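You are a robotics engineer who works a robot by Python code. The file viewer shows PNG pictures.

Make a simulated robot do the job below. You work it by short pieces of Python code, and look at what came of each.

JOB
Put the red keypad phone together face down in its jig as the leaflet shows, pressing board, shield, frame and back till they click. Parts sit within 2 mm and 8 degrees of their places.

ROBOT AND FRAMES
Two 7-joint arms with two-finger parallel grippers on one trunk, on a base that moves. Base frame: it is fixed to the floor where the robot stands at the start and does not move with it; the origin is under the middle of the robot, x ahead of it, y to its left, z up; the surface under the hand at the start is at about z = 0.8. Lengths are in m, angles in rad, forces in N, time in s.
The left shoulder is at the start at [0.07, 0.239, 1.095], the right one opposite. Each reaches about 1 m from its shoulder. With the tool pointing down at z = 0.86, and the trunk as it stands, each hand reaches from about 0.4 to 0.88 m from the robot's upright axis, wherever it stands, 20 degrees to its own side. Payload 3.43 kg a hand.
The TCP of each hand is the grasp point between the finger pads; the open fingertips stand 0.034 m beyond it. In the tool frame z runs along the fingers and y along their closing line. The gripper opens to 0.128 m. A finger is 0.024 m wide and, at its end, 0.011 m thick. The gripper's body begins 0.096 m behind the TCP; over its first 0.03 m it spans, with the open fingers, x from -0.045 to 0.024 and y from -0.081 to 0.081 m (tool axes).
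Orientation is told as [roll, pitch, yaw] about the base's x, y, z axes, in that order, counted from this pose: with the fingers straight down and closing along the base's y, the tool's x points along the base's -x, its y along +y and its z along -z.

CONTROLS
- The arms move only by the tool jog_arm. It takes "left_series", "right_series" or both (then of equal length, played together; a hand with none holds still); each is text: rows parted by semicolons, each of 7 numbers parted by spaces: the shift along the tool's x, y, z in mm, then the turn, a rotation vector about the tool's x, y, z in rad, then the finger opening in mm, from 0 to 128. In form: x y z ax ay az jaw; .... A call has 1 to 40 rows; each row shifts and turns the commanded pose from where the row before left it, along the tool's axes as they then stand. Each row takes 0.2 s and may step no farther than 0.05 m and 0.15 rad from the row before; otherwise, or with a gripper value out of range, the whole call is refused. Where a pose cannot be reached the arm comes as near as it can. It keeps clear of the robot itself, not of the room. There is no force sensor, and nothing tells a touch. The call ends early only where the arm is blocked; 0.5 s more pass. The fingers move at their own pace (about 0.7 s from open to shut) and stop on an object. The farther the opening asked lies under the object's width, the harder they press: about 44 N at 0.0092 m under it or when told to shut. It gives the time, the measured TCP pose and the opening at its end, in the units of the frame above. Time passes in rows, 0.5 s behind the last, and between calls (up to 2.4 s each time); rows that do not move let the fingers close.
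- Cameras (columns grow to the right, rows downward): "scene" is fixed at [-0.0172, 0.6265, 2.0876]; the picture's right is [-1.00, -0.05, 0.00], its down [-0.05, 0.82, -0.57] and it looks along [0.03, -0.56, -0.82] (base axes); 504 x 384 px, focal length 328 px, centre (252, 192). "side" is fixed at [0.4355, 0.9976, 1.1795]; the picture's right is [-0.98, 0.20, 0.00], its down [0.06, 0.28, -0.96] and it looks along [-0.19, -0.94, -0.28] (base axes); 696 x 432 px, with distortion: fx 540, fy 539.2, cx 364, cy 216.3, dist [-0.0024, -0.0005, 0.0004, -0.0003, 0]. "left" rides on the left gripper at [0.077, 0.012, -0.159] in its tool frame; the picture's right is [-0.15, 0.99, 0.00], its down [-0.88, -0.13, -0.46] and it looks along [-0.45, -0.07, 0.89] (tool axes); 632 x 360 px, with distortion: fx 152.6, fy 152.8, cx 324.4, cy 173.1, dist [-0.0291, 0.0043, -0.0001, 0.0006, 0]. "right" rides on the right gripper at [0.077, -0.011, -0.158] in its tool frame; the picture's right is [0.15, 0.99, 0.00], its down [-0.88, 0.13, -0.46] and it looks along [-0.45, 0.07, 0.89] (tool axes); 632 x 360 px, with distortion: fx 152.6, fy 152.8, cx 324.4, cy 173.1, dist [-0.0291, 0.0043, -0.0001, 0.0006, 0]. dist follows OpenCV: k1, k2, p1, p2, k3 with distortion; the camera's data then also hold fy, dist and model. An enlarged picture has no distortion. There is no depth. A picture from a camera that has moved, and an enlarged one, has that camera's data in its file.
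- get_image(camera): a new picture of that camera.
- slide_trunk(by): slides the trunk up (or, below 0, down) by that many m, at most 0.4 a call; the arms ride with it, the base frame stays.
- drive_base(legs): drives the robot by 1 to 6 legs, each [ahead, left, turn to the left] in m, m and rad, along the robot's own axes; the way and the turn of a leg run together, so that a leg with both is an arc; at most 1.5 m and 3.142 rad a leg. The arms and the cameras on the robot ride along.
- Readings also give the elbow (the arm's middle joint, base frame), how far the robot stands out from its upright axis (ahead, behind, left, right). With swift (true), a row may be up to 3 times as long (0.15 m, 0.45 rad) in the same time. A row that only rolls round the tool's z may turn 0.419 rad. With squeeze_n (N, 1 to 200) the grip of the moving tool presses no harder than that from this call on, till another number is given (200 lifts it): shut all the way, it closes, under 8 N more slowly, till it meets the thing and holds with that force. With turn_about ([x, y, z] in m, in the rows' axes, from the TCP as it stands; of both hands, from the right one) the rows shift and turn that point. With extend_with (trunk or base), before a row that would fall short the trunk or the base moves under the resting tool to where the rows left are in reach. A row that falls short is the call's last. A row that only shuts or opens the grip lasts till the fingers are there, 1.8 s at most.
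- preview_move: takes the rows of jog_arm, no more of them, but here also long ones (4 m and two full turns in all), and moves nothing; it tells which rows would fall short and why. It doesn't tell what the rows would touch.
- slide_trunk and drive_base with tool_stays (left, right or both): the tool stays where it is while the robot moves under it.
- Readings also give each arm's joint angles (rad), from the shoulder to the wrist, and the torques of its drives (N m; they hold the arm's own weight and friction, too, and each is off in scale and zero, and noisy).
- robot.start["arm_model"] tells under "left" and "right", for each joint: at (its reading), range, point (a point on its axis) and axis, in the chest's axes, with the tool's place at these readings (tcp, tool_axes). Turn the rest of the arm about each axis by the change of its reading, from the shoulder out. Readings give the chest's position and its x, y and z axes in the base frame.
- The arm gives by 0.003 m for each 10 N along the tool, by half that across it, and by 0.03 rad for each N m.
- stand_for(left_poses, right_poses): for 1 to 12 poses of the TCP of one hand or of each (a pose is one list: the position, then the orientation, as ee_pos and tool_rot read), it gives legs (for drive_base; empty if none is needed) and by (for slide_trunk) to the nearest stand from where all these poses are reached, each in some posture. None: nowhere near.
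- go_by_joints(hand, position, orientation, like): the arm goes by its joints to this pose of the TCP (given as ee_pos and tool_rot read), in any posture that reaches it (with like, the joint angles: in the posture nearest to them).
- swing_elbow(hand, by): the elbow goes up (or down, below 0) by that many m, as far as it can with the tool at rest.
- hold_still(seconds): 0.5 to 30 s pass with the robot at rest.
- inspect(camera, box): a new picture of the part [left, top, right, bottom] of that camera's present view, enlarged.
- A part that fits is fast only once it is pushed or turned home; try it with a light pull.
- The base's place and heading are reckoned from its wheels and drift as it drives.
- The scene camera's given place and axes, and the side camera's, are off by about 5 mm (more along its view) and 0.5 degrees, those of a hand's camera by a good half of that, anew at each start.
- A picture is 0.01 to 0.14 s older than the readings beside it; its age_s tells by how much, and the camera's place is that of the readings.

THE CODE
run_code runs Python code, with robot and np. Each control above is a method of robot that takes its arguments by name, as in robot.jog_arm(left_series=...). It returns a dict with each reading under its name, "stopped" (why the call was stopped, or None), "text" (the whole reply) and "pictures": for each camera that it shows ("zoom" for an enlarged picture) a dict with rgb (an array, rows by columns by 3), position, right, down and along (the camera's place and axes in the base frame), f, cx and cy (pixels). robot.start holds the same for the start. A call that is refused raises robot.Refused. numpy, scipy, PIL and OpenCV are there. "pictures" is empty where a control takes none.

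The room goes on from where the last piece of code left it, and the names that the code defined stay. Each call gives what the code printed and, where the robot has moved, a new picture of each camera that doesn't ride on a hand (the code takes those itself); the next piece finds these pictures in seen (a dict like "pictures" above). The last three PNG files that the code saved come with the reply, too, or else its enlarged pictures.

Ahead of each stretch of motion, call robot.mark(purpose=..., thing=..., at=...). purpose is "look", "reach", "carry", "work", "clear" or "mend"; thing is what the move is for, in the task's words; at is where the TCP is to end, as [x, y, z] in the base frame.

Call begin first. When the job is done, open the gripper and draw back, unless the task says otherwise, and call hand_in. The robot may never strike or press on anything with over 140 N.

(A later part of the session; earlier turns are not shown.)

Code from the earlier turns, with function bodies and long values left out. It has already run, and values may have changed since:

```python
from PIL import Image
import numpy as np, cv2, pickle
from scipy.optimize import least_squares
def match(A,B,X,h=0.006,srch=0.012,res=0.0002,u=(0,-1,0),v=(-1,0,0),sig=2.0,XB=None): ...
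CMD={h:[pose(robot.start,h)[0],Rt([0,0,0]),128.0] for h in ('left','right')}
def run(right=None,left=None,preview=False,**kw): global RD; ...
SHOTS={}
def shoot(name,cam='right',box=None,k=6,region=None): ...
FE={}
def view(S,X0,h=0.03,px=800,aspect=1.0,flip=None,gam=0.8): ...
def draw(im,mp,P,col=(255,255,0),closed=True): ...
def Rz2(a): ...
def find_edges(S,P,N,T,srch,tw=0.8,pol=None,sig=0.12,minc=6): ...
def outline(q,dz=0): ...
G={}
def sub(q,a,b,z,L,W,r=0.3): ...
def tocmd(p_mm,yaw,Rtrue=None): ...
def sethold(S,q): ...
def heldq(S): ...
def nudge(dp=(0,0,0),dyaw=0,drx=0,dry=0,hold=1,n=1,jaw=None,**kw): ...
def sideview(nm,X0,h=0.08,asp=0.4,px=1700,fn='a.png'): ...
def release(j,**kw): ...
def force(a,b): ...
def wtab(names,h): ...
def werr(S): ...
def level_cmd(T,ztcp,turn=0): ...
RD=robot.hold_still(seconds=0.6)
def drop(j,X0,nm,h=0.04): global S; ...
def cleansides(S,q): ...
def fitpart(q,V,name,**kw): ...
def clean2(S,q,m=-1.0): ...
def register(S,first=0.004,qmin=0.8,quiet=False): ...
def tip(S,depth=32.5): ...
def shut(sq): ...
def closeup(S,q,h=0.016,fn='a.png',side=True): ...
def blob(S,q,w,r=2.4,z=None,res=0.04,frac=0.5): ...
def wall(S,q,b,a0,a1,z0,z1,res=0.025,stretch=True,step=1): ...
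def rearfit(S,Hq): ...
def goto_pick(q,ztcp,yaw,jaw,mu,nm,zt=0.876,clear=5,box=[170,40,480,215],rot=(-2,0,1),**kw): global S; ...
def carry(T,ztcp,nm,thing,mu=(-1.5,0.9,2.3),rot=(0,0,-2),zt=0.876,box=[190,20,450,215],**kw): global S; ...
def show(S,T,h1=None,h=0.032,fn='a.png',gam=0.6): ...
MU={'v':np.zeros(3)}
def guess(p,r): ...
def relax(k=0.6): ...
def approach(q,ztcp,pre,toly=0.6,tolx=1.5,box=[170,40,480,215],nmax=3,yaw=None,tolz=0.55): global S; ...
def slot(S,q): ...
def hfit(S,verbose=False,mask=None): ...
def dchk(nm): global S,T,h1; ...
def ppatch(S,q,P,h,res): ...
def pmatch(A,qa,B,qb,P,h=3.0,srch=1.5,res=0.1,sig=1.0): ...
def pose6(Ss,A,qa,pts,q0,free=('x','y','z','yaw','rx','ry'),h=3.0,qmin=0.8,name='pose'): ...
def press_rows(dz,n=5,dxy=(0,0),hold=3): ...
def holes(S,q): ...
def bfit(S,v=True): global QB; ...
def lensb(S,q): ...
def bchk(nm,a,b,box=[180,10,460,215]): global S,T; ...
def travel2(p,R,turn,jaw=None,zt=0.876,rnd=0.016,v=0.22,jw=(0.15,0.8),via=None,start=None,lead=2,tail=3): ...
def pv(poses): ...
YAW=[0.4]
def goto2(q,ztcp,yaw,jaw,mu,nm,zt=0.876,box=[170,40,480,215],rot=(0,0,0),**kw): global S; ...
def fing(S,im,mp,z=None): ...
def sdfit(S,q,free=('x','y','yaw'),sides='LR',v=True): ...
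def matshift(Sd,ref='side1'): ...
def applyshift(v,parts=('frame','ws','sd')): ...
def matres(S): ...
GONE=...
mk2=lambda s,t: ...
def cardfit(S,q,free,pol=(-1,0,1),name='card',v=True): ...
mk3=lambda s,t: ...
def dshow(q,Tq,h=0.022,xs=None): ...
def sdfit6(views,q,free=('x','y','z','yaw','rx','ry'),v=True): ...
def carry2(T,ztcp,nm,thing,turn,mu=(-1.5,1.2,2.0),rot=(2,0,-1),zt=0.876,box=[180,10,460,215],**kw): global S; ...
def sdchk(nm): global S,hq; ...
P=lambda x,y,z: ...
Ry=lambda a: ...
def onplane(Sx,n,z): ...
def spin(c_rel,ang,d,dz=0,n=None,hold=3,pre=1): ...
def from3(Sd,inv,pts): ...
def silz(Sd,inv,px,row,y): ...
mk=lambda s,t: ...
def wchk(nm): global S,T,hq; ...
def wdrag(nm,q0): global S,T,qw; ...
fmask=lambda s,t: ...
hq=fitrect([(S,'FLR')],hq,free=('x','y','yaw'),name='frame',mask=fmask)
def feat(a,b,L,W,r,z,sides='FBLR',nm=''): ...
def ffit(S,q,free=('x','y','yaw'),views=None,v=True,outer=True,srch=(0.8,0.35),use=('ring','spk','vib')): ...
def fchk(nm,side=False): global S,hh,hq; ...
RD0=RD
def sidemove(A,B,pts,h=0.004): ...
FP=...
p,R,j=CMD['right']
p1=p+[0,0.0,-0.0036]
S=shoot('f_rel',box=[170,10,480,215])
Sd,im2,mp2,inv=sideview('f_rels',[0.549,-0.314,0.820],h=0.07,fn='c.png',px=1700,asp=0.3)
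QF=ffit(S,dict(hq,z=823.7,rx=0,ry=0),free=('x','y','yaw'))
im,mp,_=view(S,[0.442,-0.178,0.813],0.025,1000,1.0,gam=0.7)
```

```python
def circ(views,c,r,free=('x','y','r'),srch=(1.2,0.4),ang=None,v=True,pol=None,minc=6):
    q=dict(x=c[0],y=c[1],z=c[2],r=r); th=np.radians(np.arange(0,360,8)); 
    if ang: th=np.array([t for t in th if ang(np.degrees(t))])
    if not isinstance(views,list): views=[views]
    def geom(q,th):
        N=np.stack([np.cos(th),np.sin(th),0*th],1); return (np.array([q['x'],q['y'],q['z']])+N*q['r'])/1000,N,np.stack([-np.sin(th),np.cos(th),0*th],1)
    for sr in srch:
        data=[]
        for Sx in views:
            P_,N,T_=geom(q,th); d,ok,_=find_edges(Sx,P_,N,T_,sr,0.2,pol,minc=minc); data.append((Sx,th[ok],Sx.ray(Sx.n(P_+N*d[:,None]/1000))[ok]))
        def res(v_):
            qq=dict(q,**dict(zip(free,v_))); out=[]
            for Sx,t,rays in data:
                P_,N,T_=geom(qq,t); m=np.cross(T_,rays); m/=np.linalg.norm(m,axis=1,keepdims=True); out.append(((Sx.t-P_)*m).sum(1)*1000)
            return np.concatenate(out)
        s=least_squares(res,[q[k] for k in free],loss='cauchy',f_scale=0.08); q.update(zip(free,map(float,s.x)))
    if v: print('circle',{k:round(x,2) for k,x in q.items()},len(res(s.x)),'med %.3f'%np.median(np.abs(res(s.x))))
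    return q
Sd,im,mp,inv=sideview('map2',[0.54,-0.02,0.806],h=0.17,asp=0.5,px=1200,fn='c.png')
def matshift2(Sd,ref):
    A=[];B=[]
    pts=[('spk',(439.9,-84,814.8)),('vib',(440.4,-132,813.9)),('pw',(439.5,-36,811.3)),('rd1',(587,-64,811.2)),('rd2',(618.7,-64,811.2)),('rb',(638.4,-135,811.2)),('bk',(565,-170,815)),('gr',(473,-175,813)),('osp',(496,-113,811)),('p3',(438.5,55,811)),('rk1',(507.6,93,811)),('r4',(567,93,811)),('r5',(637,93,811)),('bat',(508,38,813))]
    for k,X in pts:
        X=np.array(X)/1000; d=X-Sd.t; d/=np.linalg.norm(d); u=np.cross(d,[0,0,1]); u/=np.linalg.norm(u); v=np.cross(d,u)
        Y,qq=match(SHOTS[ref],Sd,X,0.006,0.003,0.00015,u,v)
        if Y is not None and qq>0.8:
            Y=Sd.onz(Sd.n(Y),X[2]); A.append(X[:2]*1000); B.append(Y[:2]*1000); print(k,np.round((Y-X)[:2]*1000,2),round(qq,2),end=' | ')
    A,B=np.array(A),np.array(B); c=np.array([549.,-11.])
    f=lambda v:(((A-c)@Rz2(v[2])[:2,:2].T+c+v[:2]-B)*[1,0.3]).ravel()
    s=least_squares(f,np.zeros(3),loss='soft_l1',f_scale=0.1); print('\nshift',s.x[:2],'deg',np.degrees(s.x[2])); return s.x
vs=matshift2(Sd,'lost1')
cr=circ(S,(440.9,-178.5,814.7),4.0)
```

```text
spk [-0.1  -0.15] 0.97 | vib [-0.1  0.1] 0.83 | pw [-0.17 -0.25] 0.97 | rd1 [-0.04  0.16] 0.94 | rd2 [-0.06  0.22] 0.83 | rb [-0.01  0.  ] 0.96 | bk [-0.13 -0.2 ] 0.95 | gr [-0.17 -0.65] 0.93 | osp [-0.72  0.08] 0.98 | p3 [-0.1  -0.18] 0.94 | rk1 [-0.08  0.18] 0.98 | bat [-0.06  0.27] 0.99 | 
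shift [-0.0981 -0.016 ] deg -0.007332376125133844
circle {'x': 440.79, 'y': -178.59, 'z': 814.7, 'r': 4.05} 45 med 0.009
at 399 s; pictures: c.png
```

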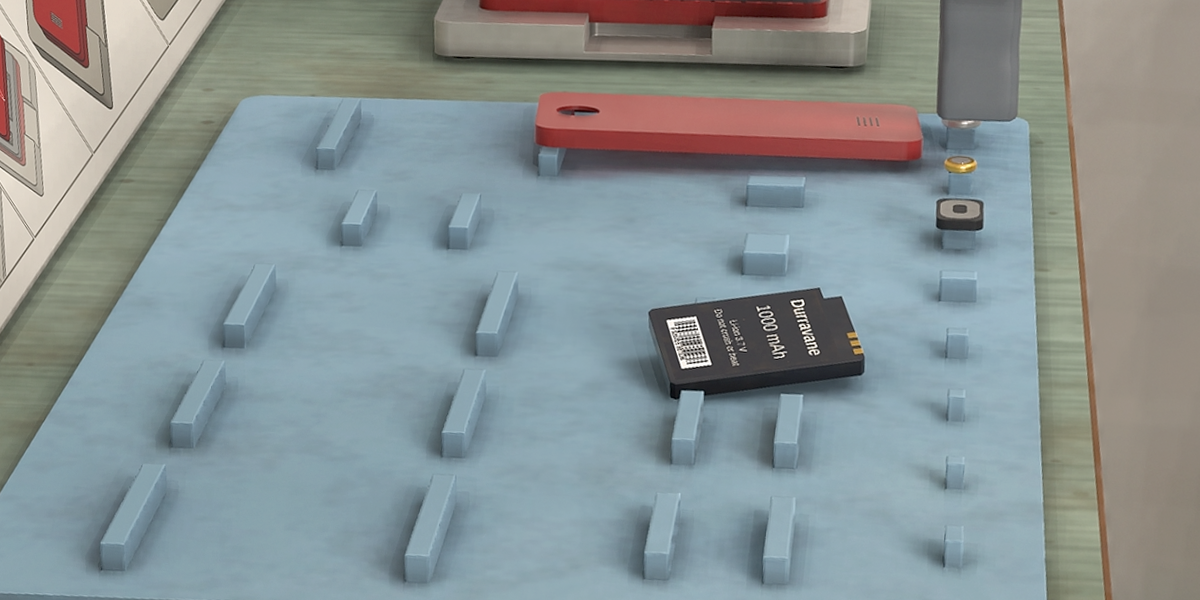

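```python
MU['v']=np.array([-1.8,2.4,2.4])
approach({'x':437.0,'y':cr['y']},846.5,'r_a',toly=0.55,tolx=1.5,tolz=0.55,nmax=2)
cr=circ(S,(cr['x'],cr['y'],814.7),4.05); print(tip(S,34.9))
im,mp,_=view(S,[0.442,-0.178,0.813],0.025,800,1.0,gam=0.7); fing(S,im,mp,z=813); Image.fromarray(im).save('a.png')
```

```text
to go (tool x,y) [-1.07 -1.98] z -7.55 yaw 0.00
t=400.4 n=6 cmd [ 439.01 -181.39  843.84] read-cmd [-3.81  3.09  2.06] rot [ 5.   0.  -0.7] open 20.2 stopped None
r_a0 n 20 median 0.153 bad ['spk', 'rng', 'bat0', 'bat6'] edges {'jig': (7, 0.05), 'rk2': (7, 0.12), 'pw': (6, 0.15), 'mat': (2, 0.11)}
r_a0 tool [ 436.77 -178.08  845.79] rpy deg [0.25 0.14 0.43] err [-2.24  3.3   1.95] [ 4.4  2.5 -1.3]
   to go (tool x,y) [-0.3  -0.65] z 0.71 yaw 0.00
t=401.3 n=4 cmd [ 439.01 -181.77  844.55] read-cmd [-4.61  2.67  2.25] rot [ 5.   0.  -0.7] open 20.2 stopped None
r_a1 n 20 median 0.124 bad ['spk', 'rng', 'u4', 'bat0', 'bat6'] edges {'jig': (7, 0.02), 'rk2': (7, 0.12), 'pw': (6, 0.16), 'mat': (2, 0.12)}
r_a1 tool [ 436.71 -178.78  846.04] rpy deg [0.27 0.11 0.44] err [-2.3   2.99  1.49] [ 4.6  1.9 -1. ]
   to go (tool x,y) [-0.35  0.04] z 0.46 yaw 0.00
circle {'x': 440.82, 'y': -178.57, 'z': 814.7, 'r': 4.05} 45 med 0.007
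(array([ 436.6442, -178.618 ,  811.1375]), np.float64(846.0370117105803))
at 401 s; pictures: scene, side, a.png
```

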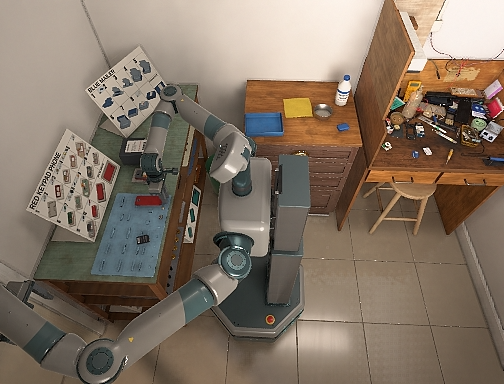

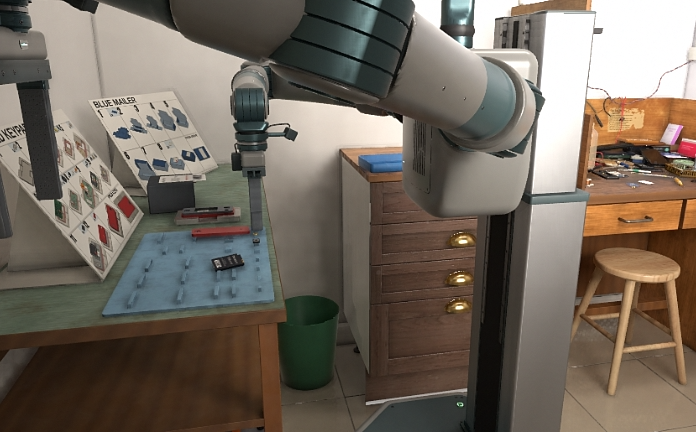

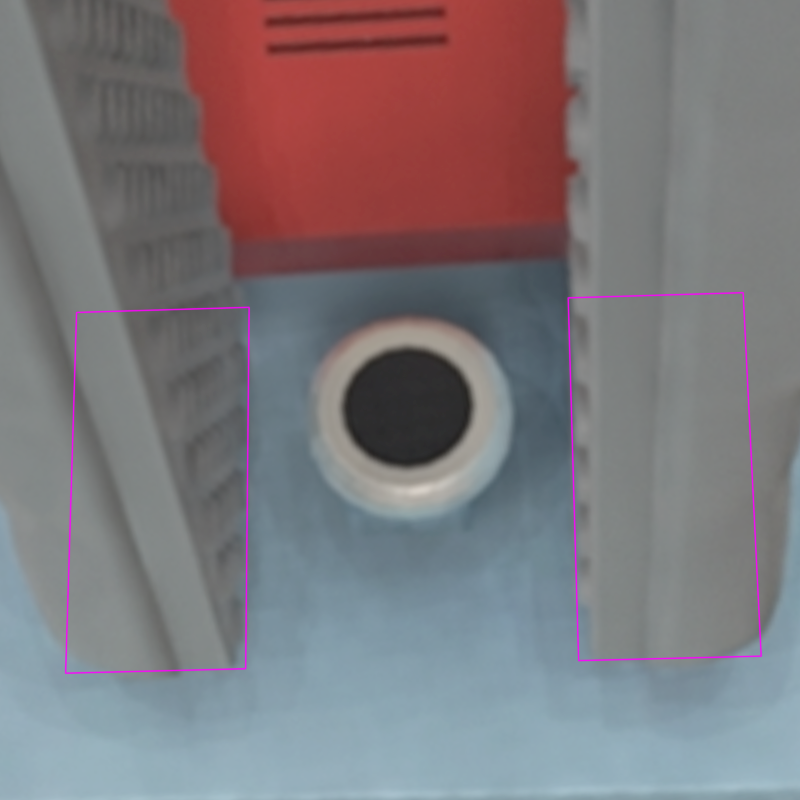

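```python
shut(2.5)
S=shoot('r_grip'); register(S,0.003); print(tip(S,34.9))
cg=circ(S,(cr['x'],cr['y'],814.7),4.05,srch=(1.5,0.4))
im,mp,_=view(S,[0.442,-0.178,0.813],0.018,800,1.0,gam=0.7); Image.fromarray(im).save('a.png')
sideview('r_s',[0.441,-0.17,0.813],h=0.025,fn='c.png',px=900,asp=0.6)
```

```text
t=402.3 n=1 cmd [ 439.01 -181.77  844.55] read-cmd [-4.31  3.07  2.25] rot [ 3.   2.  -0.7] open 12.1 stopped None
r_grip n 18 median 0.110 bad ['t4', 't7', 'spk', 'u4', 'bat4', 'bat6'] edges {'jig': (7, 0.02), 'rk2': (6, 0.1), 'pw': (6, 0.14), 'mat': (4, 0.17)}
r_grip tool [ 436.6  -179.23  846.62] rpy deg [0.2  0.26 0.43] err [-2.41  2.53  2.08] [ 3.5  4.6 -1.2]
(array([ 436.4422, -179.111 ,  811.7238]), np.float64(846.6232343917056))
circle {'x': 441.12, 'y': -179.08, 'z': 814.7, 'r': 4.08} 45 med 0.027
at 402 s; pictures: scene, side, a.png, c.png
```

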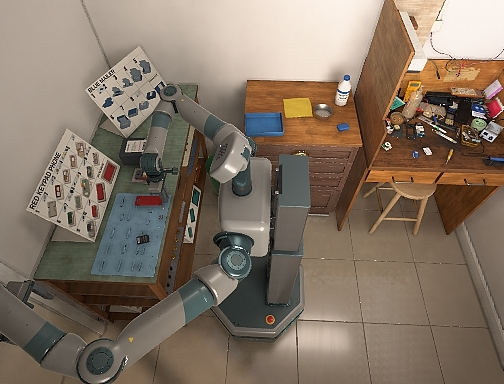

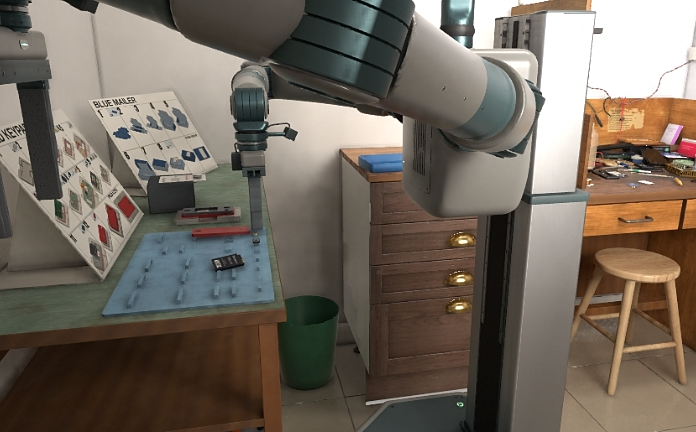

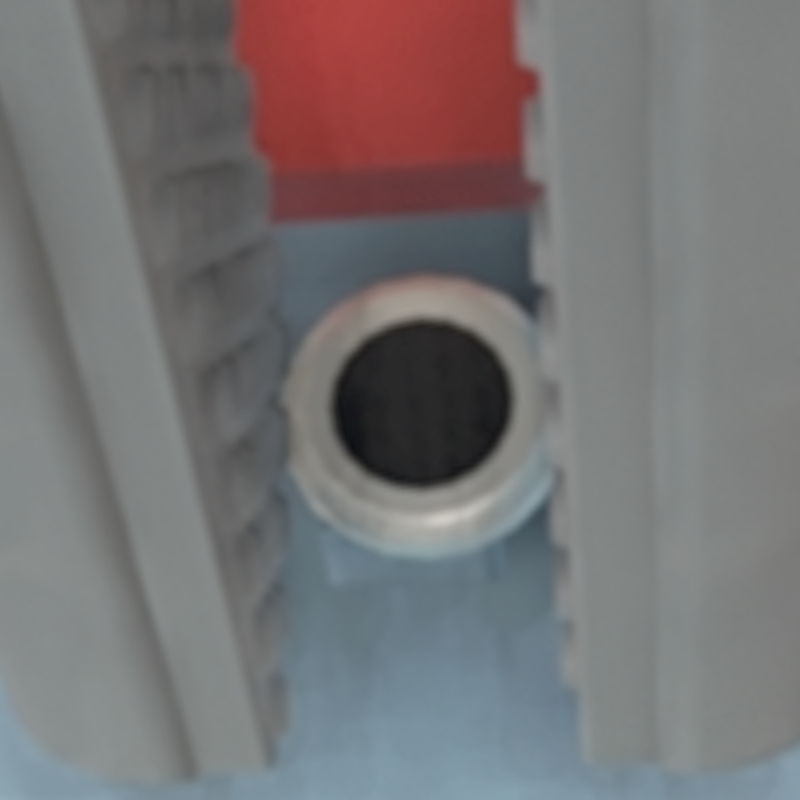

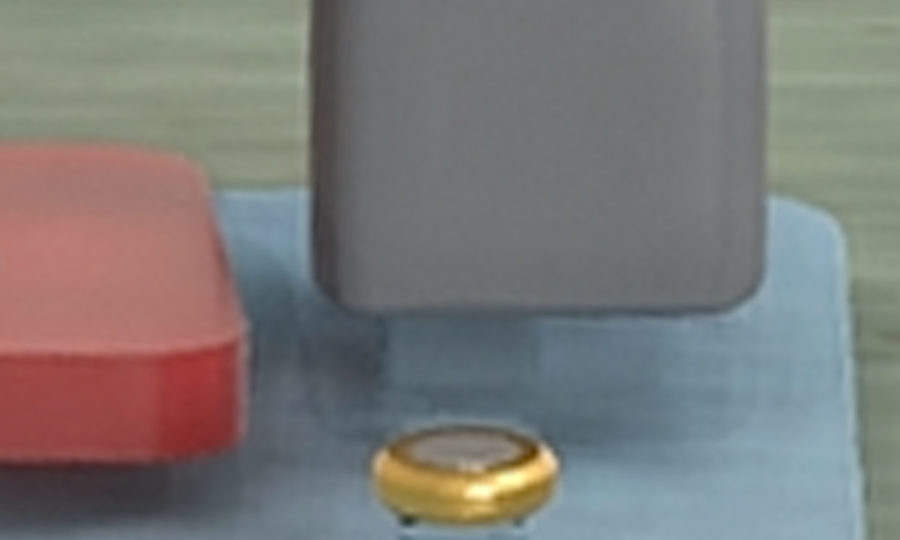

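```python
cg=circ(S,(cr['x'],cg['y'],815.3),4.05,srch=(0.6,0.4))
sethold(S,dict(x=cg['x'],y=cg['y'],z=815.3,yaw=0.43,L=12.8,W=12.8,r=6.3)); GONE.add('rng')
T=sub(QF,47.95,0.0,823.7,13.4,13.4,5); T['yaw']=0.6
carry(T,859.6,'r_h1','camera ring',mu=(-1.8,1.8,1.2),rot=(3,0,-1),zt=0.878,box=[170,10,480,215]); YAW[0]=0.6
def rchk(nm,r,a,b,L,rr,new=True,use=('spk','vib'),pol=None):
    global S,T,QF,hq
    if new: S=shoot(nm,box=[170,10,480,215]); register(S,0.003)
    hq=heldq(S); c=circ(S,(hq['x'],hq['y'],hq['z']),r,srch=(0.8,0.4),pol=pol)
    T=sub(QF,a,b,823.7,L,L,rr); print('   off %.2f %.2f  top z %.2f tips %.2f'%(c['x']-T['x'],c['y']-T['y'],hq['z'],tip(S,34.9)[0][2]))
    im,mp,_=view(S,[T['x']/1000,T['y']/1000,0.825],0.02,800,1.0,gam=0.7); draw(im,mp,outline(hq)); draw(im,mp,outline(T),(0,255,255)); Image.fromarray(im).save('a.png')
    return np.array([c['x']-T['x'],c['y']-T['y']])
print(ffit(S,QF,use=('spk','vib')))
o=rchk('r_h1',4.05,47.95,0,13.4,5,new=False)
```

```text
circle {'x': 440.88, 'y': -179.11, 'z': 815.3, 'r': 4.06} 45 med 0.027
in hand [-4.42 -0.02 31.3 ] [-0.2  -0.26  0.  ]
t=405.0 n=13 cmd [ 595.46 -314.93  858.4 ] read-cmd [-2.16  2.53  1.4 ] rot [ 0.  -0.  -0.5] open 12.2 stopped None
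r_h1 n 21 median 0.057 bad ['u6'] edges {'jig': (44, 0.05), 'rd1': (8, 0.25), 'rd2': (3, 0.01)}
r_h1 tool [ 592.99 -312.63  859.87] rpy deg [ 0.01 -0.06  0.56] err [-2.47  2.3   1.47] [ 3.1 -1.1 -1.6]
frame x=550.06 y=-313.78 z=823.70 yaw=0.84 rx=0.00 ry=0.00  | spk F28:-0.03 B28:-0.03 L20:-0.00 R20:+0.01 | vib F3:-0.01 B3:-0.04 L3:-0.03 R3:+0.02 | out L20:+0.04 R21:-0.01
{'x': 550.057142536058, 'y': -313.7808675398757, 'yaw': 0.8444221523639794, 'L': 117.30825099155614, 'W': 47.46664151229326, 'z': 823.7, 'r': 5, 'rx': 0, 'ry': 0}
circle {'x': 597.5, 'y': -312.58, 'z': np.float64(828.57), 'r': 4.07} 45 med 0.037
   off -0.58 0.52  top z 828.57 tips 824.97
at 405 s; pictures: scene, side, a.png
```

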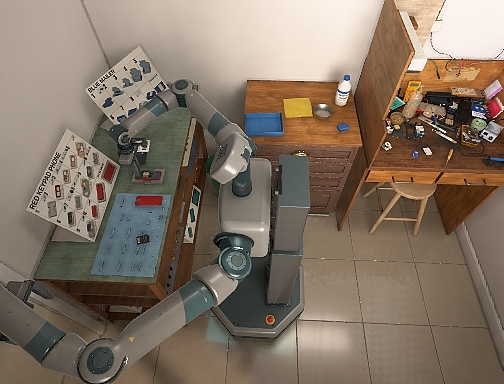

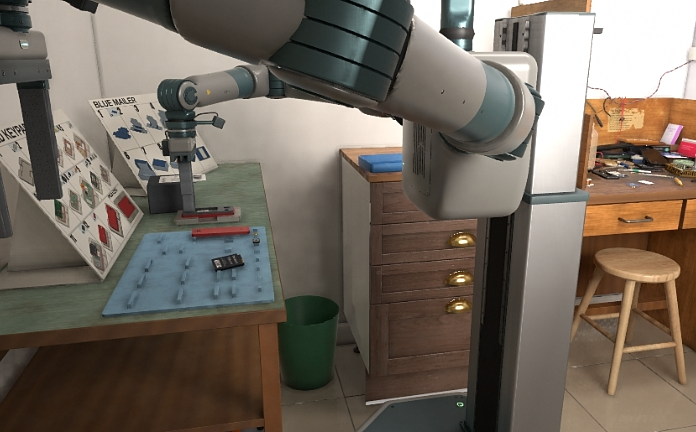

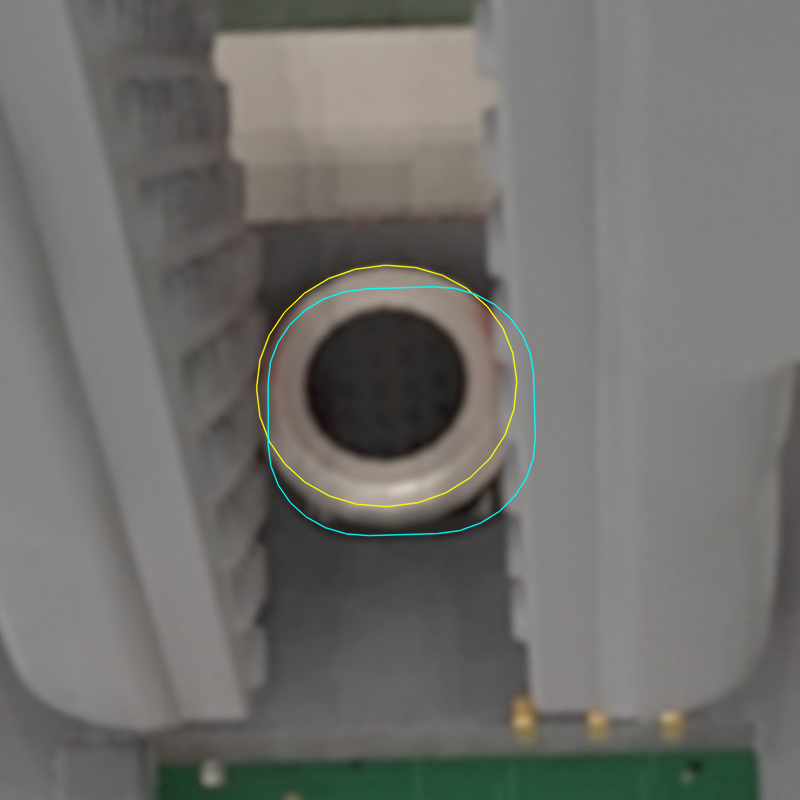

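```python
QF.update(x=550.08,y=-313.79,yaw=0.84)
nudge((0.45,-0.45,-0.9),hold=3); o=rchk('r_h2',4.05,47.95,0,13.4,5)
```

```text
t=405.9 n=4 cmd [ 595.91 -315.38  857.5 ] read-cmd [-1.31  0.58  0.3 ] rot [ 0.  -0.  -2.5] open 12.2 stopped None
r_h2 n 19 median 0.069 bad [] edges {'jig': (44, 0.05), 'mat': (4, 0.02), 'rd1': (9, 0.12), 'rd2': (8, 0.13), 'rb': (2, 0.03)}
r_h2 tool [ 593.91 -313.64  859.13] rpy deg [ 0.06 -0.16  0.55] err [-2.01  1.74  1.63] [ 4.1 -2.7 -1.9]
circle {'x': 598.46, 'y': -313.56, 'z': np.float64(827.84), 'r': 4.07} 45 med 0.037
   off 0.44 -0.47  top z 827.84 tips 824.23
at 406 s; pictures: scene, side, a.png
```

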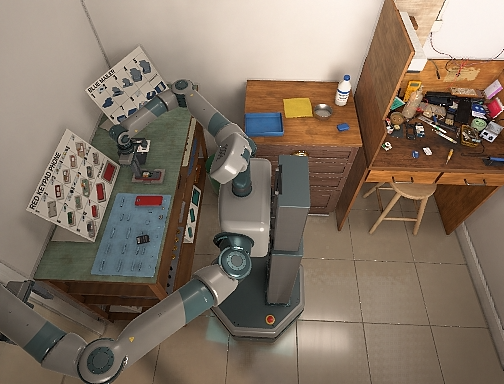

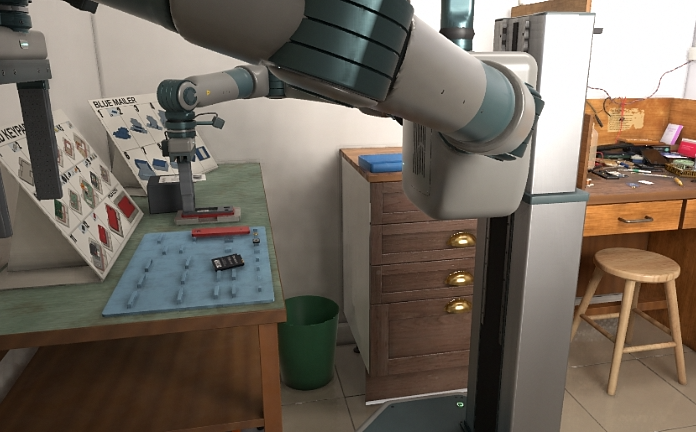

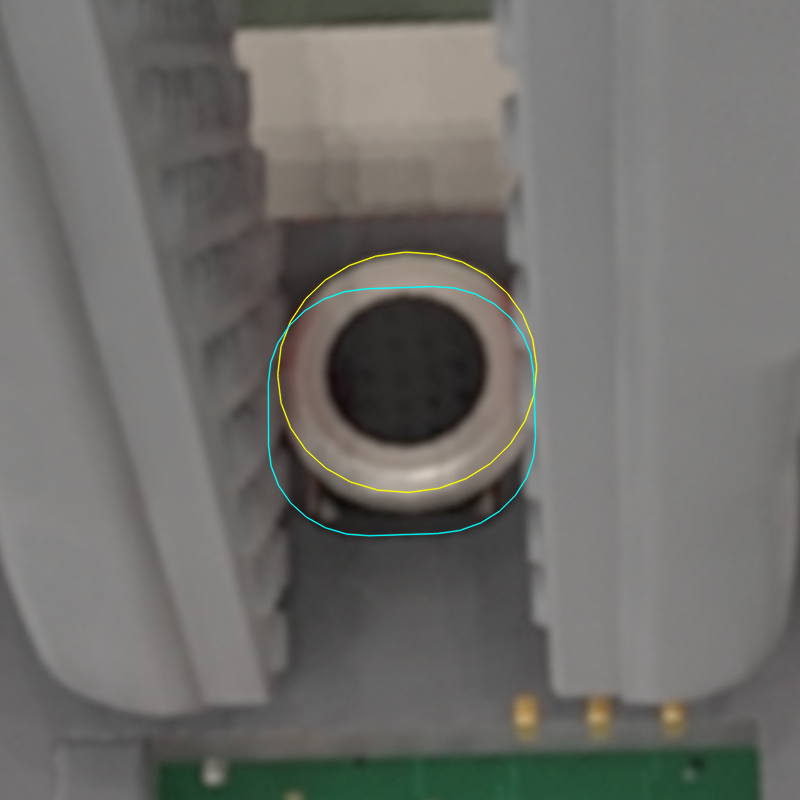

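```python
robot.mark(purpose='clear',thing='camera ring',at=[0.5939,-0.3136,0.8591])
release(18.0)
S=shoot('r_rel',box=[170,10,480,215]); register(S,0.003)
c=circ(S,(T['x'],T['y'],825.0),4.05,srch=(1.5,0.4)); print(c['x']-T['x'],c['y']-T['y'])
im,mp,_=view(S,[T['x']/1000,T['y']/1000,0.825],0.016,800,1.0,gam=0.7); Image.fromarray(im).save('a.png')
sideview('r_s2',[0.598,-0.313,0.825],h=0.025,fn='c.png',px=900,asp=0.6)
```

```text
t=407.0 n=1 cmd [ 595.91 -315.38  857.5 ] read-cmd [-1.31  0.68  0.5 ] rot [-0.   2.  -0.5] open 18.3 stopped None
r_rel n 19 median 0.065 bad [] edges {'jig': (43, 0.04), 'rd1': (9, 0.23), 'rd2': (7, 0.26), 'rb': (2, 0.16)}
r_rel tool [ 593.9  -313.48  859.19] rpy deg [0.   0.01 0.56] err [-2.01  1.89  1.69] [ 3.   0.2 -1.7]
circle {'x': 597.52, 'y': -313.49, 'z': 825.0, 'r': 4.06} 45 med 0.007
-0.5086123868203458 -0.4000043118409735
at 407 s; pictures: scene, side, a.png, c.png
```

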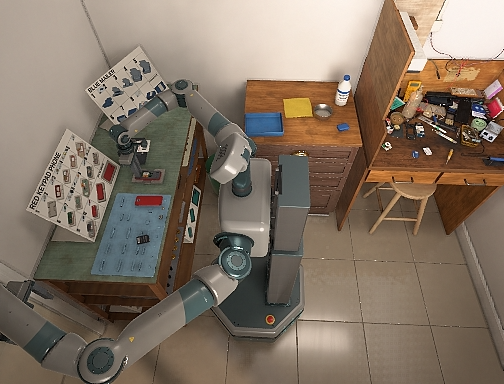

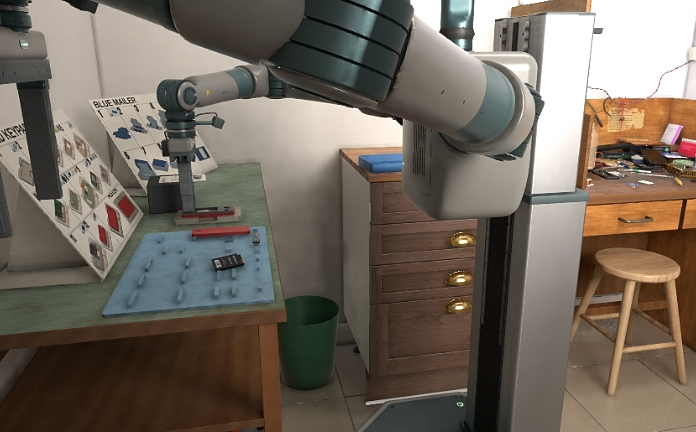

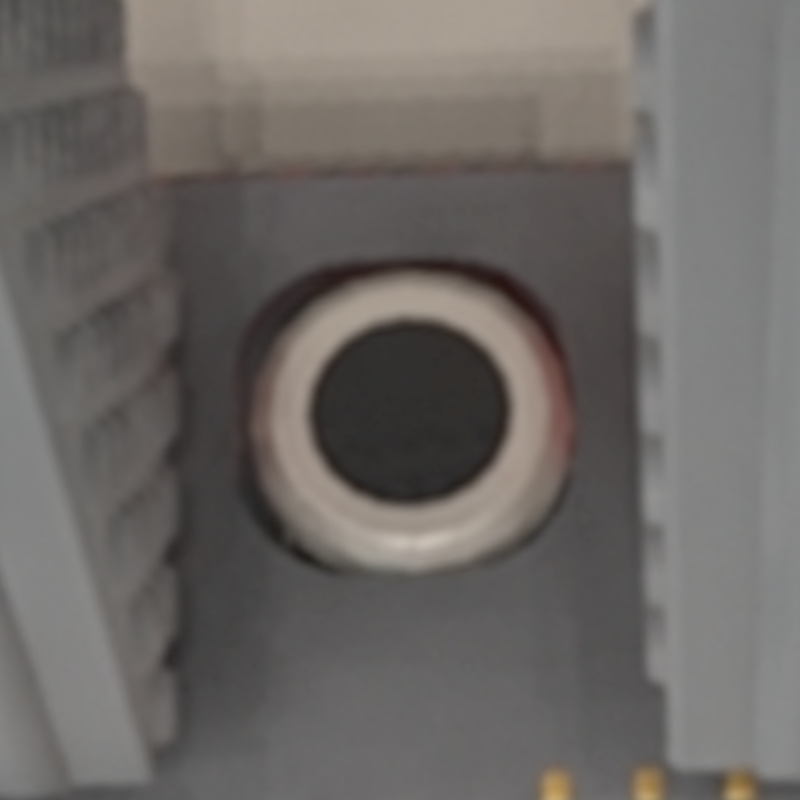

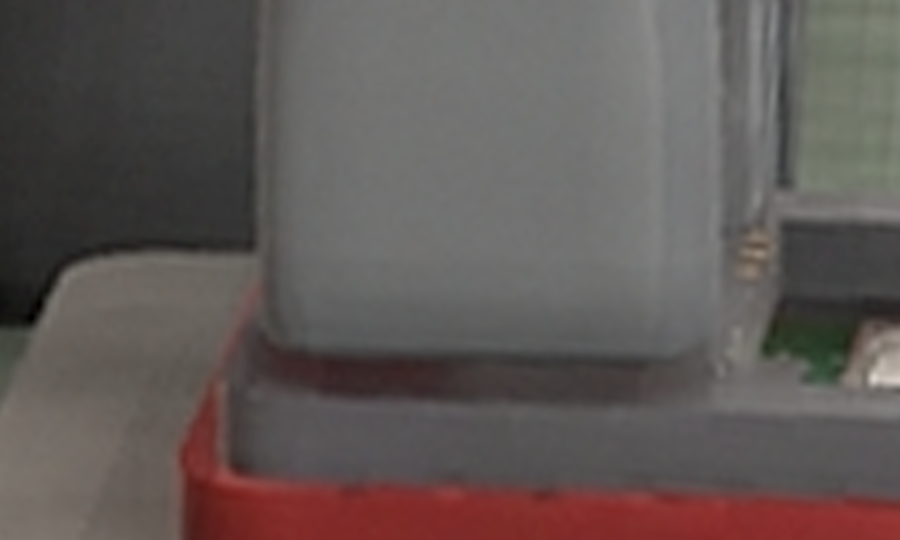

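```python
robot.mark(purpose='reach',thing='vibrator',at=[0.437,-0.1327,0.846])
goto2({'x':437.2,'y':-132.7},851.5,0.5,17.0,(-2.1,2.8,2.3),'v_hov',zt=0.875,rnd=0.012,jw=(0.3,0.85)) if False else None
guess((-2.1,2.8,2.3),(3,0,-1)); p,R=tocmd([437.2,-132.7,851.5],0.5)
w=travel2(p+[0,0,0.003],R,-0.1,zt=0.875,rnd=0.012); w=w+[(p,R,w[-1][2])]*4
run(right=w); YAW[0]=0.5; S=shoot('v_hov'); register(S,0.005); print(tip(S,34.9))
cv=circ(S,(440.5,-132.7,813.9),3.1,srch=(1.0,0.4))
im,mp,_=view(S,[0.442,-0.1327,0.813],0.022,800,1.0,gam=0.7); fing(S,im,mp,z=813); draw(im,mp,outline(dict(cv,yaw=0,L=2*cv['r'],W=2*cv['r'],r=cv['r']-0.01))); Image.fromarray(im).save('a.png')
sideview('r_s3',[0.598,-0.313,0.824],h=0.02,fn='c.png',px=900,asp=0.6)
```

```text
t=409.7 n=13 cmd [ 439.3 -135.5  849.2] read-cmd [-2.3  3.7 -0.5] rot [-0.   2.   1.3] open 18.3 stopped None
v_hov n 18 median 0.134 bad ['spk', 'vib', 'u14', 'bat0'] edges {'jig': (6, 0.04), 'rk2': (13, 0.18), 'pw': (6, 0.27), 'mat': (9, 0.23)}
v_hov tool [ 437.78 -132.32  850.21] rpy deg [-0.13  0.32  0.43] err [-1.52  3.18  1.01] [ 0.6  5.5 -2.2]
(array([ 437.5922, -132.4022,  815.3084]), np.float64(850.2077904018623))
circle {'x': 440.66, 'y': -132.57, 'z': 813.9, 'r': 3.0} 45 med 0.012
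at 410 s; pictures: scene, side, a.png, c.png
```

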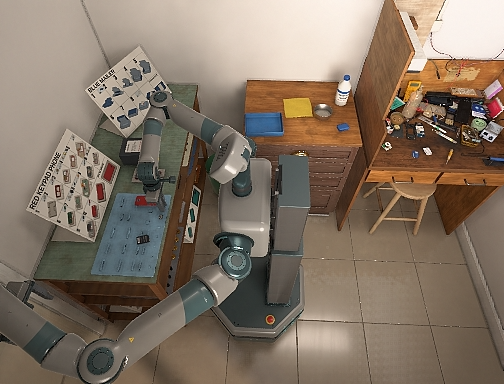

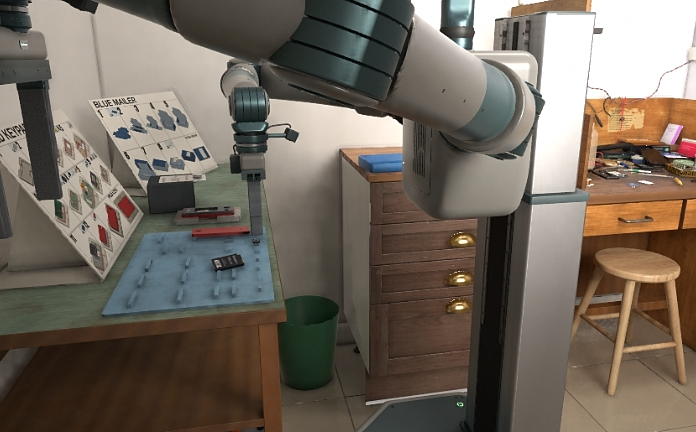

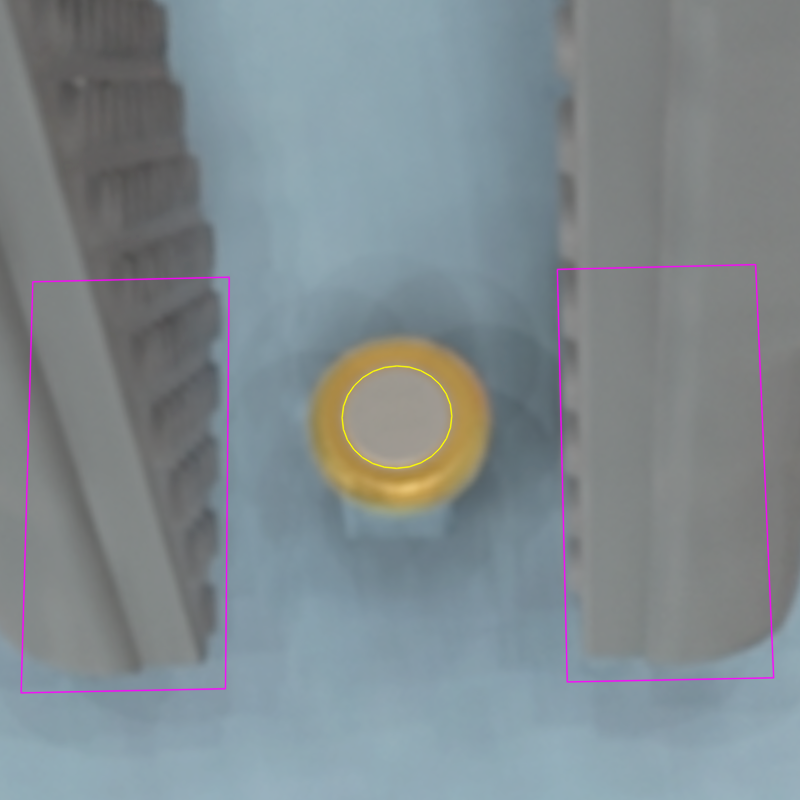

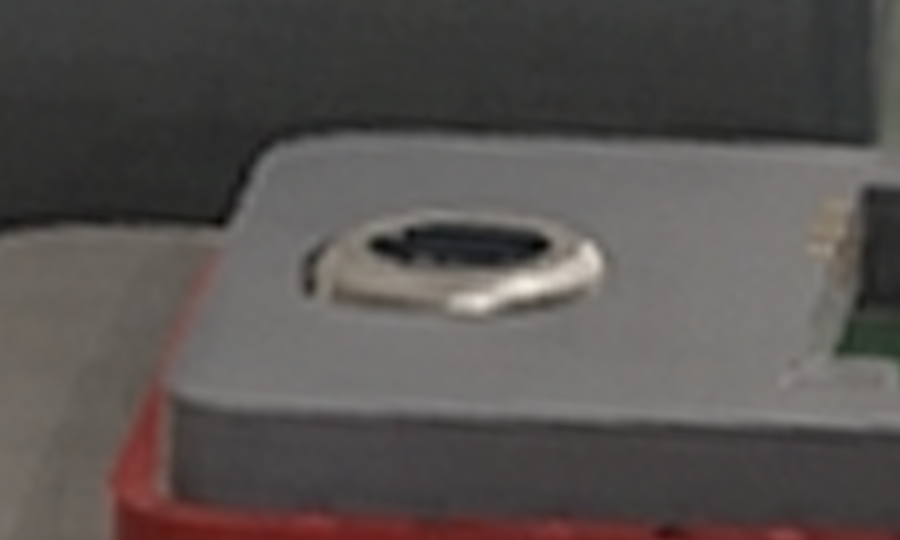

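```python
MU['v']=np.array([-1.9,3.0,1.8])
approach({'x':437.4,'y':cv['y']},846.1,'v_a',toly=0.6,tolx=1.5,tolz=0.6,nmax=2)
cv=circ(S,(cv['x'],cv['y'],813.9),3.0); print(tip(S,34.9))
im,mp,_=view(S,[0.442,-0.1327,0.813],0.022,700,1.0,gam=0.7); fing(S,im,mp,z=813); Image.fromarray(im).save('a.png')
```

```text
to go (tool x,y) [ 0.21 -0.17] z -4.11 yaw 0.00
t=411.0 n=6 cmd [ 439.33 -135.57  844.76] read-cmd [-2.83  3.37  1.94] rot [-0.   2.  -0.7] open 18.3 stopped None
v_a0 n 19 median 0.133 bad ['t9', 'spk', 'vib', 'bat0'] edges {'jig': (4, 0.02), 'mat': (8, 0.2), 'pw': (6, 0.27), 'rk1': (11, 0.05), 'rk2': (13, 0.18)}
v_a0 tool [ 437.73 -132.25  846.91] rpy deg [-0.14  0.26  0.43] err [-1.59  3.31  2.15] [ 0.5  4.5 -2.2]
   to go (tool x,y) [ 0.19 -0.24] z -0.81 yaw 0.00
t=411.9 n=4 cmd [ 439.33 -135.57  843.95] read-cmd [-3.13  2.57  1.65] rot [-0.   2.   1.3] open 18.3 stopped None
v_a1 n 19 median 0.122 bad ['t9', 'spk', 'vib', 'bat0', 'bat6'] edges {'jig': (4, 0.03), 'mat': (8, 0.18), 'pw': (6, 0.28), 'rk1': (9, 0.05), 'rk2': (13, 0.15)}
v_a1 tool [ 437.66 -132.69  846.18] rpy deg [-0.14  0.25  0.46] err [-1.67  2.87  2.23] [ 0.5  4.3 -1.7]
   to go (tool x,y) [0.12 0.2 ] z -0.08 yaw 0.00
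circle {'x': 440.61, 'y': -132.52, 'z': 813.9, 'r': 3.0} 45 med 0.019
(array([ 437.5066, -132.7791,  811.2767]), np.float64(846.1763012153976))
at 412 s; pictures: scene, side, a.png
```

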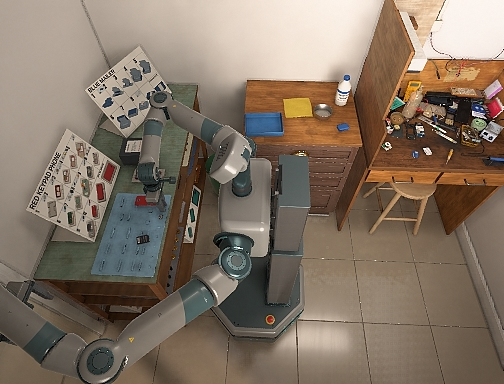

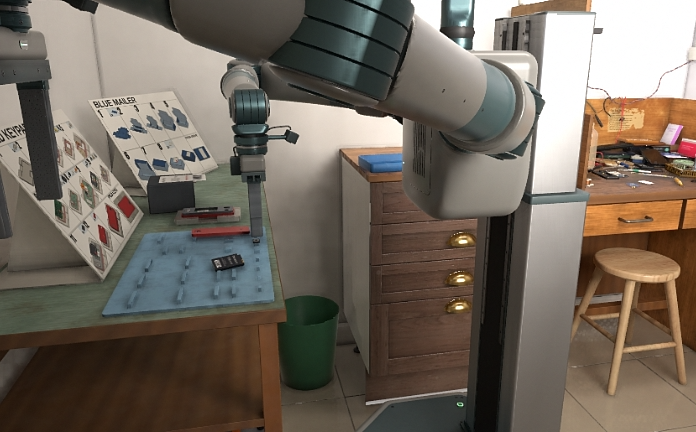

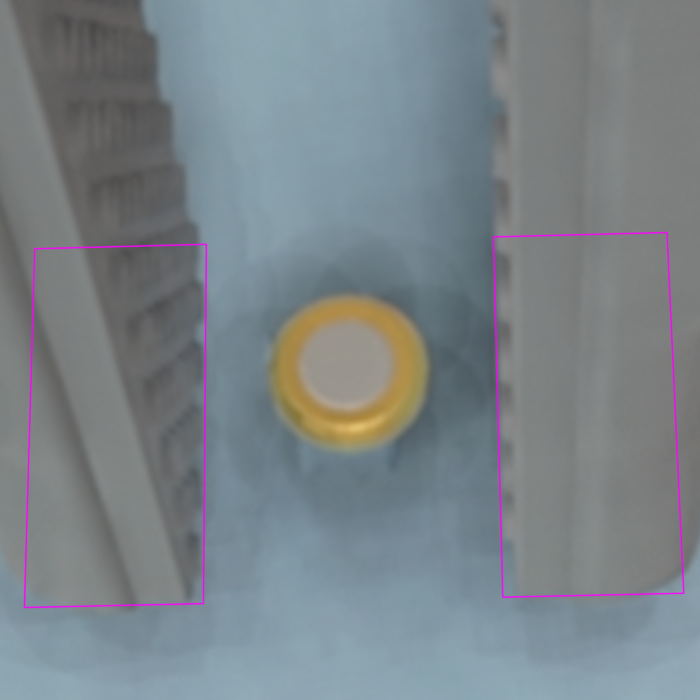

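```python
shut(2.5)
S=shoot('v_grip'); register(S,0.003); print(tip(S,34.9))
cg=circ(S,(cv['x'],cv['y'],813.9),3.0,srch=(1.2,0.4))
im,mp,_=view(S,[0.441,-0.1327,0.813],0.016,700,1.0,gam=0.7); Image.fromarray(im).save('a.png')
```

```text
t=413.1 n=1 cmd [ 439.33 -135.57  843.95] read-cmd [-3.03  2.97  1.65] rot [-3.   2.9  0.3] open 9.0 stopped None
v_grip n 16 median 0.094 bad ['spk', 'bat6'] edges {'jig': (4, 0.04), 'rk2': (13, 0.13), 'pw': (5, 0.3), 'mat': (8, 0.22)}
v_grip tool [ 437.54 -132.47  846.15] rpy deg [-0.24  0.26  0.43] err [-1.78  3.1   2.2 ] [-1.2  4.5 -2.3]
(array([ 437.3845, -132.6139,  811.2472]), np.float64(846.1465667691873))
circle {'x': 440.94, 'y': -132.91, 'z': 813.9, 'r': 3.45} 34 med 0.089
at 413 s; pictures: scene, side, a.png
```

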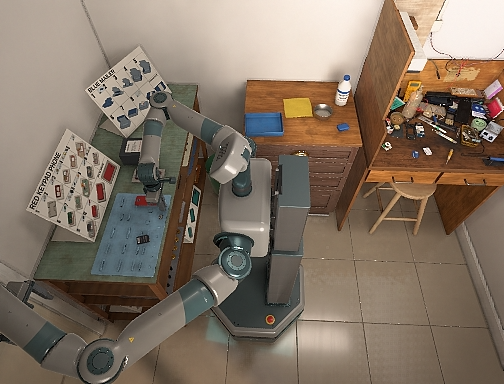

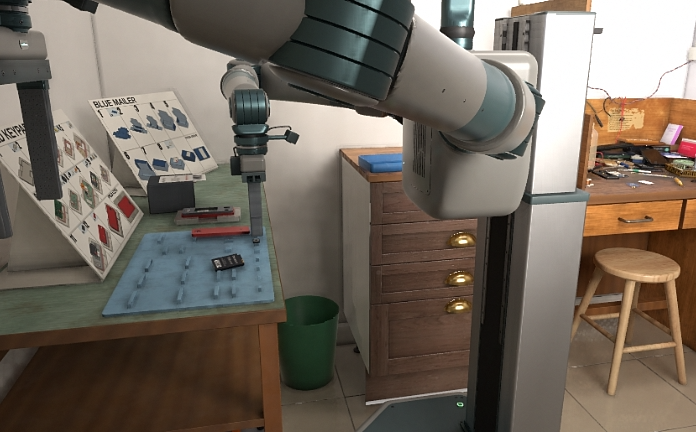

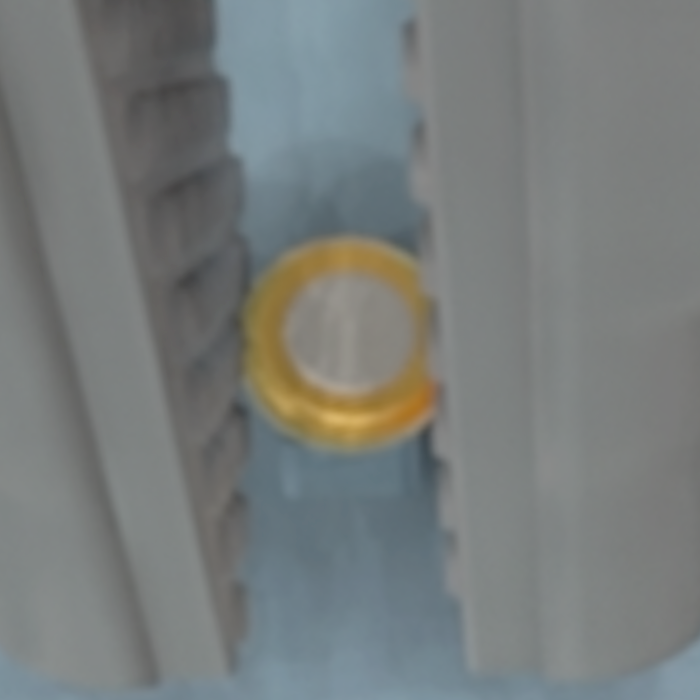

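```python
c1=circ(SHOTS['v_a1'],(cv['x'],cv['y'],813.9),3.0,srch=(0.6,0.3),pol=(0.3,0.1,-1))
c2=circ(S,(441.5,-132.8,813.9),3.0,srch=(0.8,0.3),pol=(0.3,0.1,-1),ang=lambda a: not 240<a<300)
o1=circ(SHOTS['v_a1'],(cv['x'],cv['y'],812.5),4.95,srch=(0.6,0.3),pol=(-1,0,1),ang=lambda a: not (230<a<310 or 60<a<120))
o2=circ(S,(441.5,-132.7,812.5),4.95,srch=(0.8,0.3),pol=(-1,0,1),ang=lambda a: not (230<a<310 or 60<a<120))
print(c2['r']/c1['r'],o2['r']/o1['r'], S.t*1000)
```

```text
circle {'x': 440.62, 'y': -132.53, 'z': 813.9, 'r': 3.01} 45 med 0.016
circle {'x': 441.48, 'y': -132.73, 'z': 813.9, 'r': 3.03} 38 med 0.028
circle {'x': 440.71, 'y': -132.62, 'z': 812.5, 'r': 5.02} 27 med 0.015
circle {'x': 441.55, 'y': -132.59, 'z': 812.5, 'r': 5.06} 25 med 0.027
1.006348501857022 1.0080039910518668 [ 360.9126 -141.2681 1013.5214]
at 413 s; pictures: none, as the robot has not moved
```

```python
sethold(S,dict(x=440.78,y=-132.72,z=815.7,yaw=0.43,L=10,W=10,r=4.95)); GONE.add('vib')
T=sub(QF,-44.08,14.06,823.7,10.5,10.5,4); T['yaw']=0.5
carry(T,859.3,'v_h1','vibrator',mu=(-1.7,2.2,1.3),rot=(3,0,-1),zt=0.876,box=[170,10,480,215])
q_=ffit(S,QF,use=('spk',))
def vchk(nm,new=True):
    global S,T,hq
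    if new: S=shoot(nm,box=[170,10,480,215]); register(S,0.003)
    hq=heldq(S); c=circ(S,(hq['x'],hq['y'],hq['z']),3.0,srch=(0.6,0.3),pol=(0.3,0.1,-1),ang=lambda a: not 240<a<300)
    T=sub(QF,-44.08,14.06,823.7,10.5,10.5,4); o=np.array([c['x']-T['x'],c['y']+0.1-T['y']]); print('   off',o.round(2),'tips %.2f'%tip(S,34.9)[0][2])
    im,mp,_=view(S,[T['x']/1000,T['y']/1000,0.825],0.018,700,1.0,gam=0.7); draw(im,mp,outline(T),(0,255,255)); Image.fromarray(im).save('a.png'); return o
o=vchk('v_h1',False)
```

```text
in hand [-3.37 -0.15 30.43] [ 0.24 -0.26  0.  ]
t=415.6 n=12 cmd [ 504.12 -302.46  858.  ] read-cmd [-4.32  2.66  2.3 ] rot [ 2.  -0.   0.3] open 8.7 stopped None
v_h1 n 25 median 0.071 bad [] edges {'jig': (15, 0.02), 'mat': (3, 0.36)}
v_h1 tool [ 501.1  -299.34  860.46] rpy deg [-0.01 -0.18  0.62] err [-3.02  3.12  2.46] [ 2.9 -3.1  1.1]
frame x=550.01 y=-313.75 z=823.70 yaw=0.93 rx=0.00 ry=0.00  | spk F10:+0.02 B21:+0.00 L6:-0.23 R20:+0.02 | out L11:+0.01 R20:-0.05
circle {'x': 504.59, 'y': -299.5, 'z': np.float64(830.04), 'r': 3.01} 38 med 0.043
   off [-1.21  0.98] tips 825.56
at 416 s; pictures: scene, side, a.png
```

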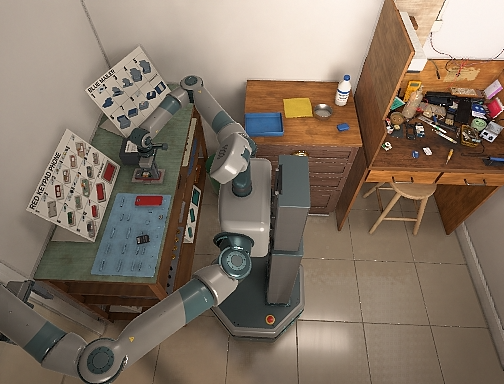

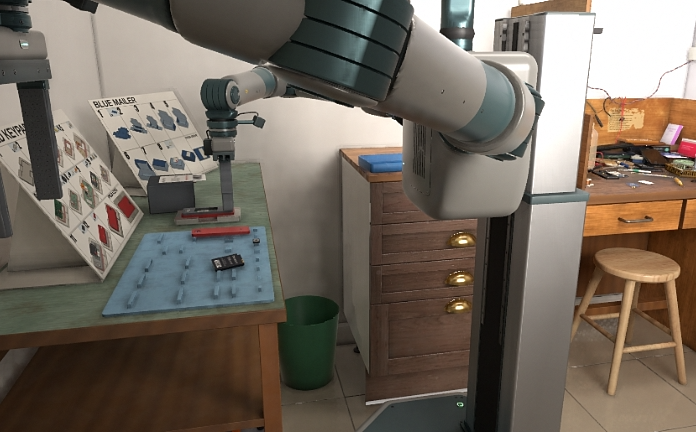

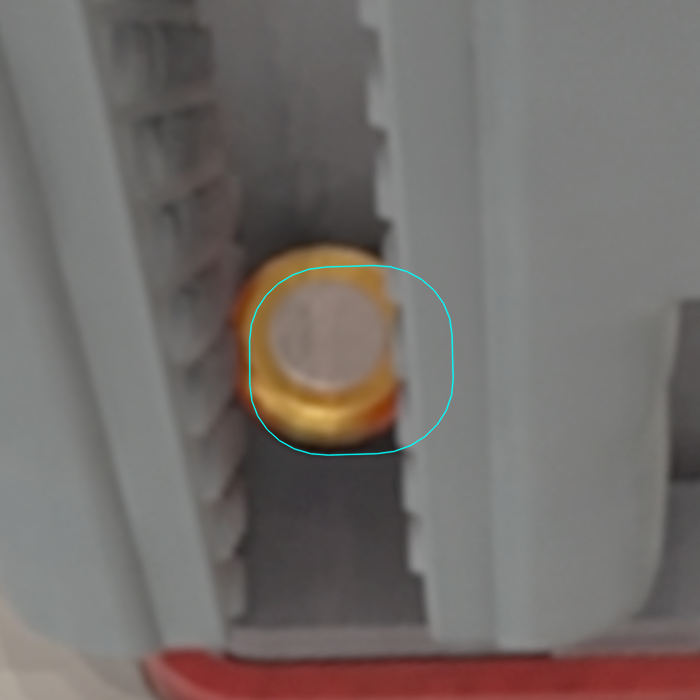

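```python
nudge((0.8,-0.65,-1.2),hold=3); o=vchk('v_h2')
```

```text
t=416.5 n=4 cmd [ 504.92 -303.11  856.8 ] read-cmd [-3.52  3.11  1.7 ] rot [ 2.  -0.   0.3] open 8.7 stopped None
v_h2 n 25 median 0.067 bad [] edges {'jig': (15, 0.02), 'mat': (3, 0.37)}
v_h2 tool [ 502.01 -300.24  858.6 ] rpy deg [ 0.   -0.19  0.61] err [-2.91  2.86  1.8 ] [ 3.  -3.3  0.9]
circle {'x': 505.51, 'y': -300.4, 'z': np.float64(828.18), 'r': 3.01} 38 med 0.044
   off [-0.29  0.08] tips 823.70
at 417 s; pictures: scene, side, a.png
```

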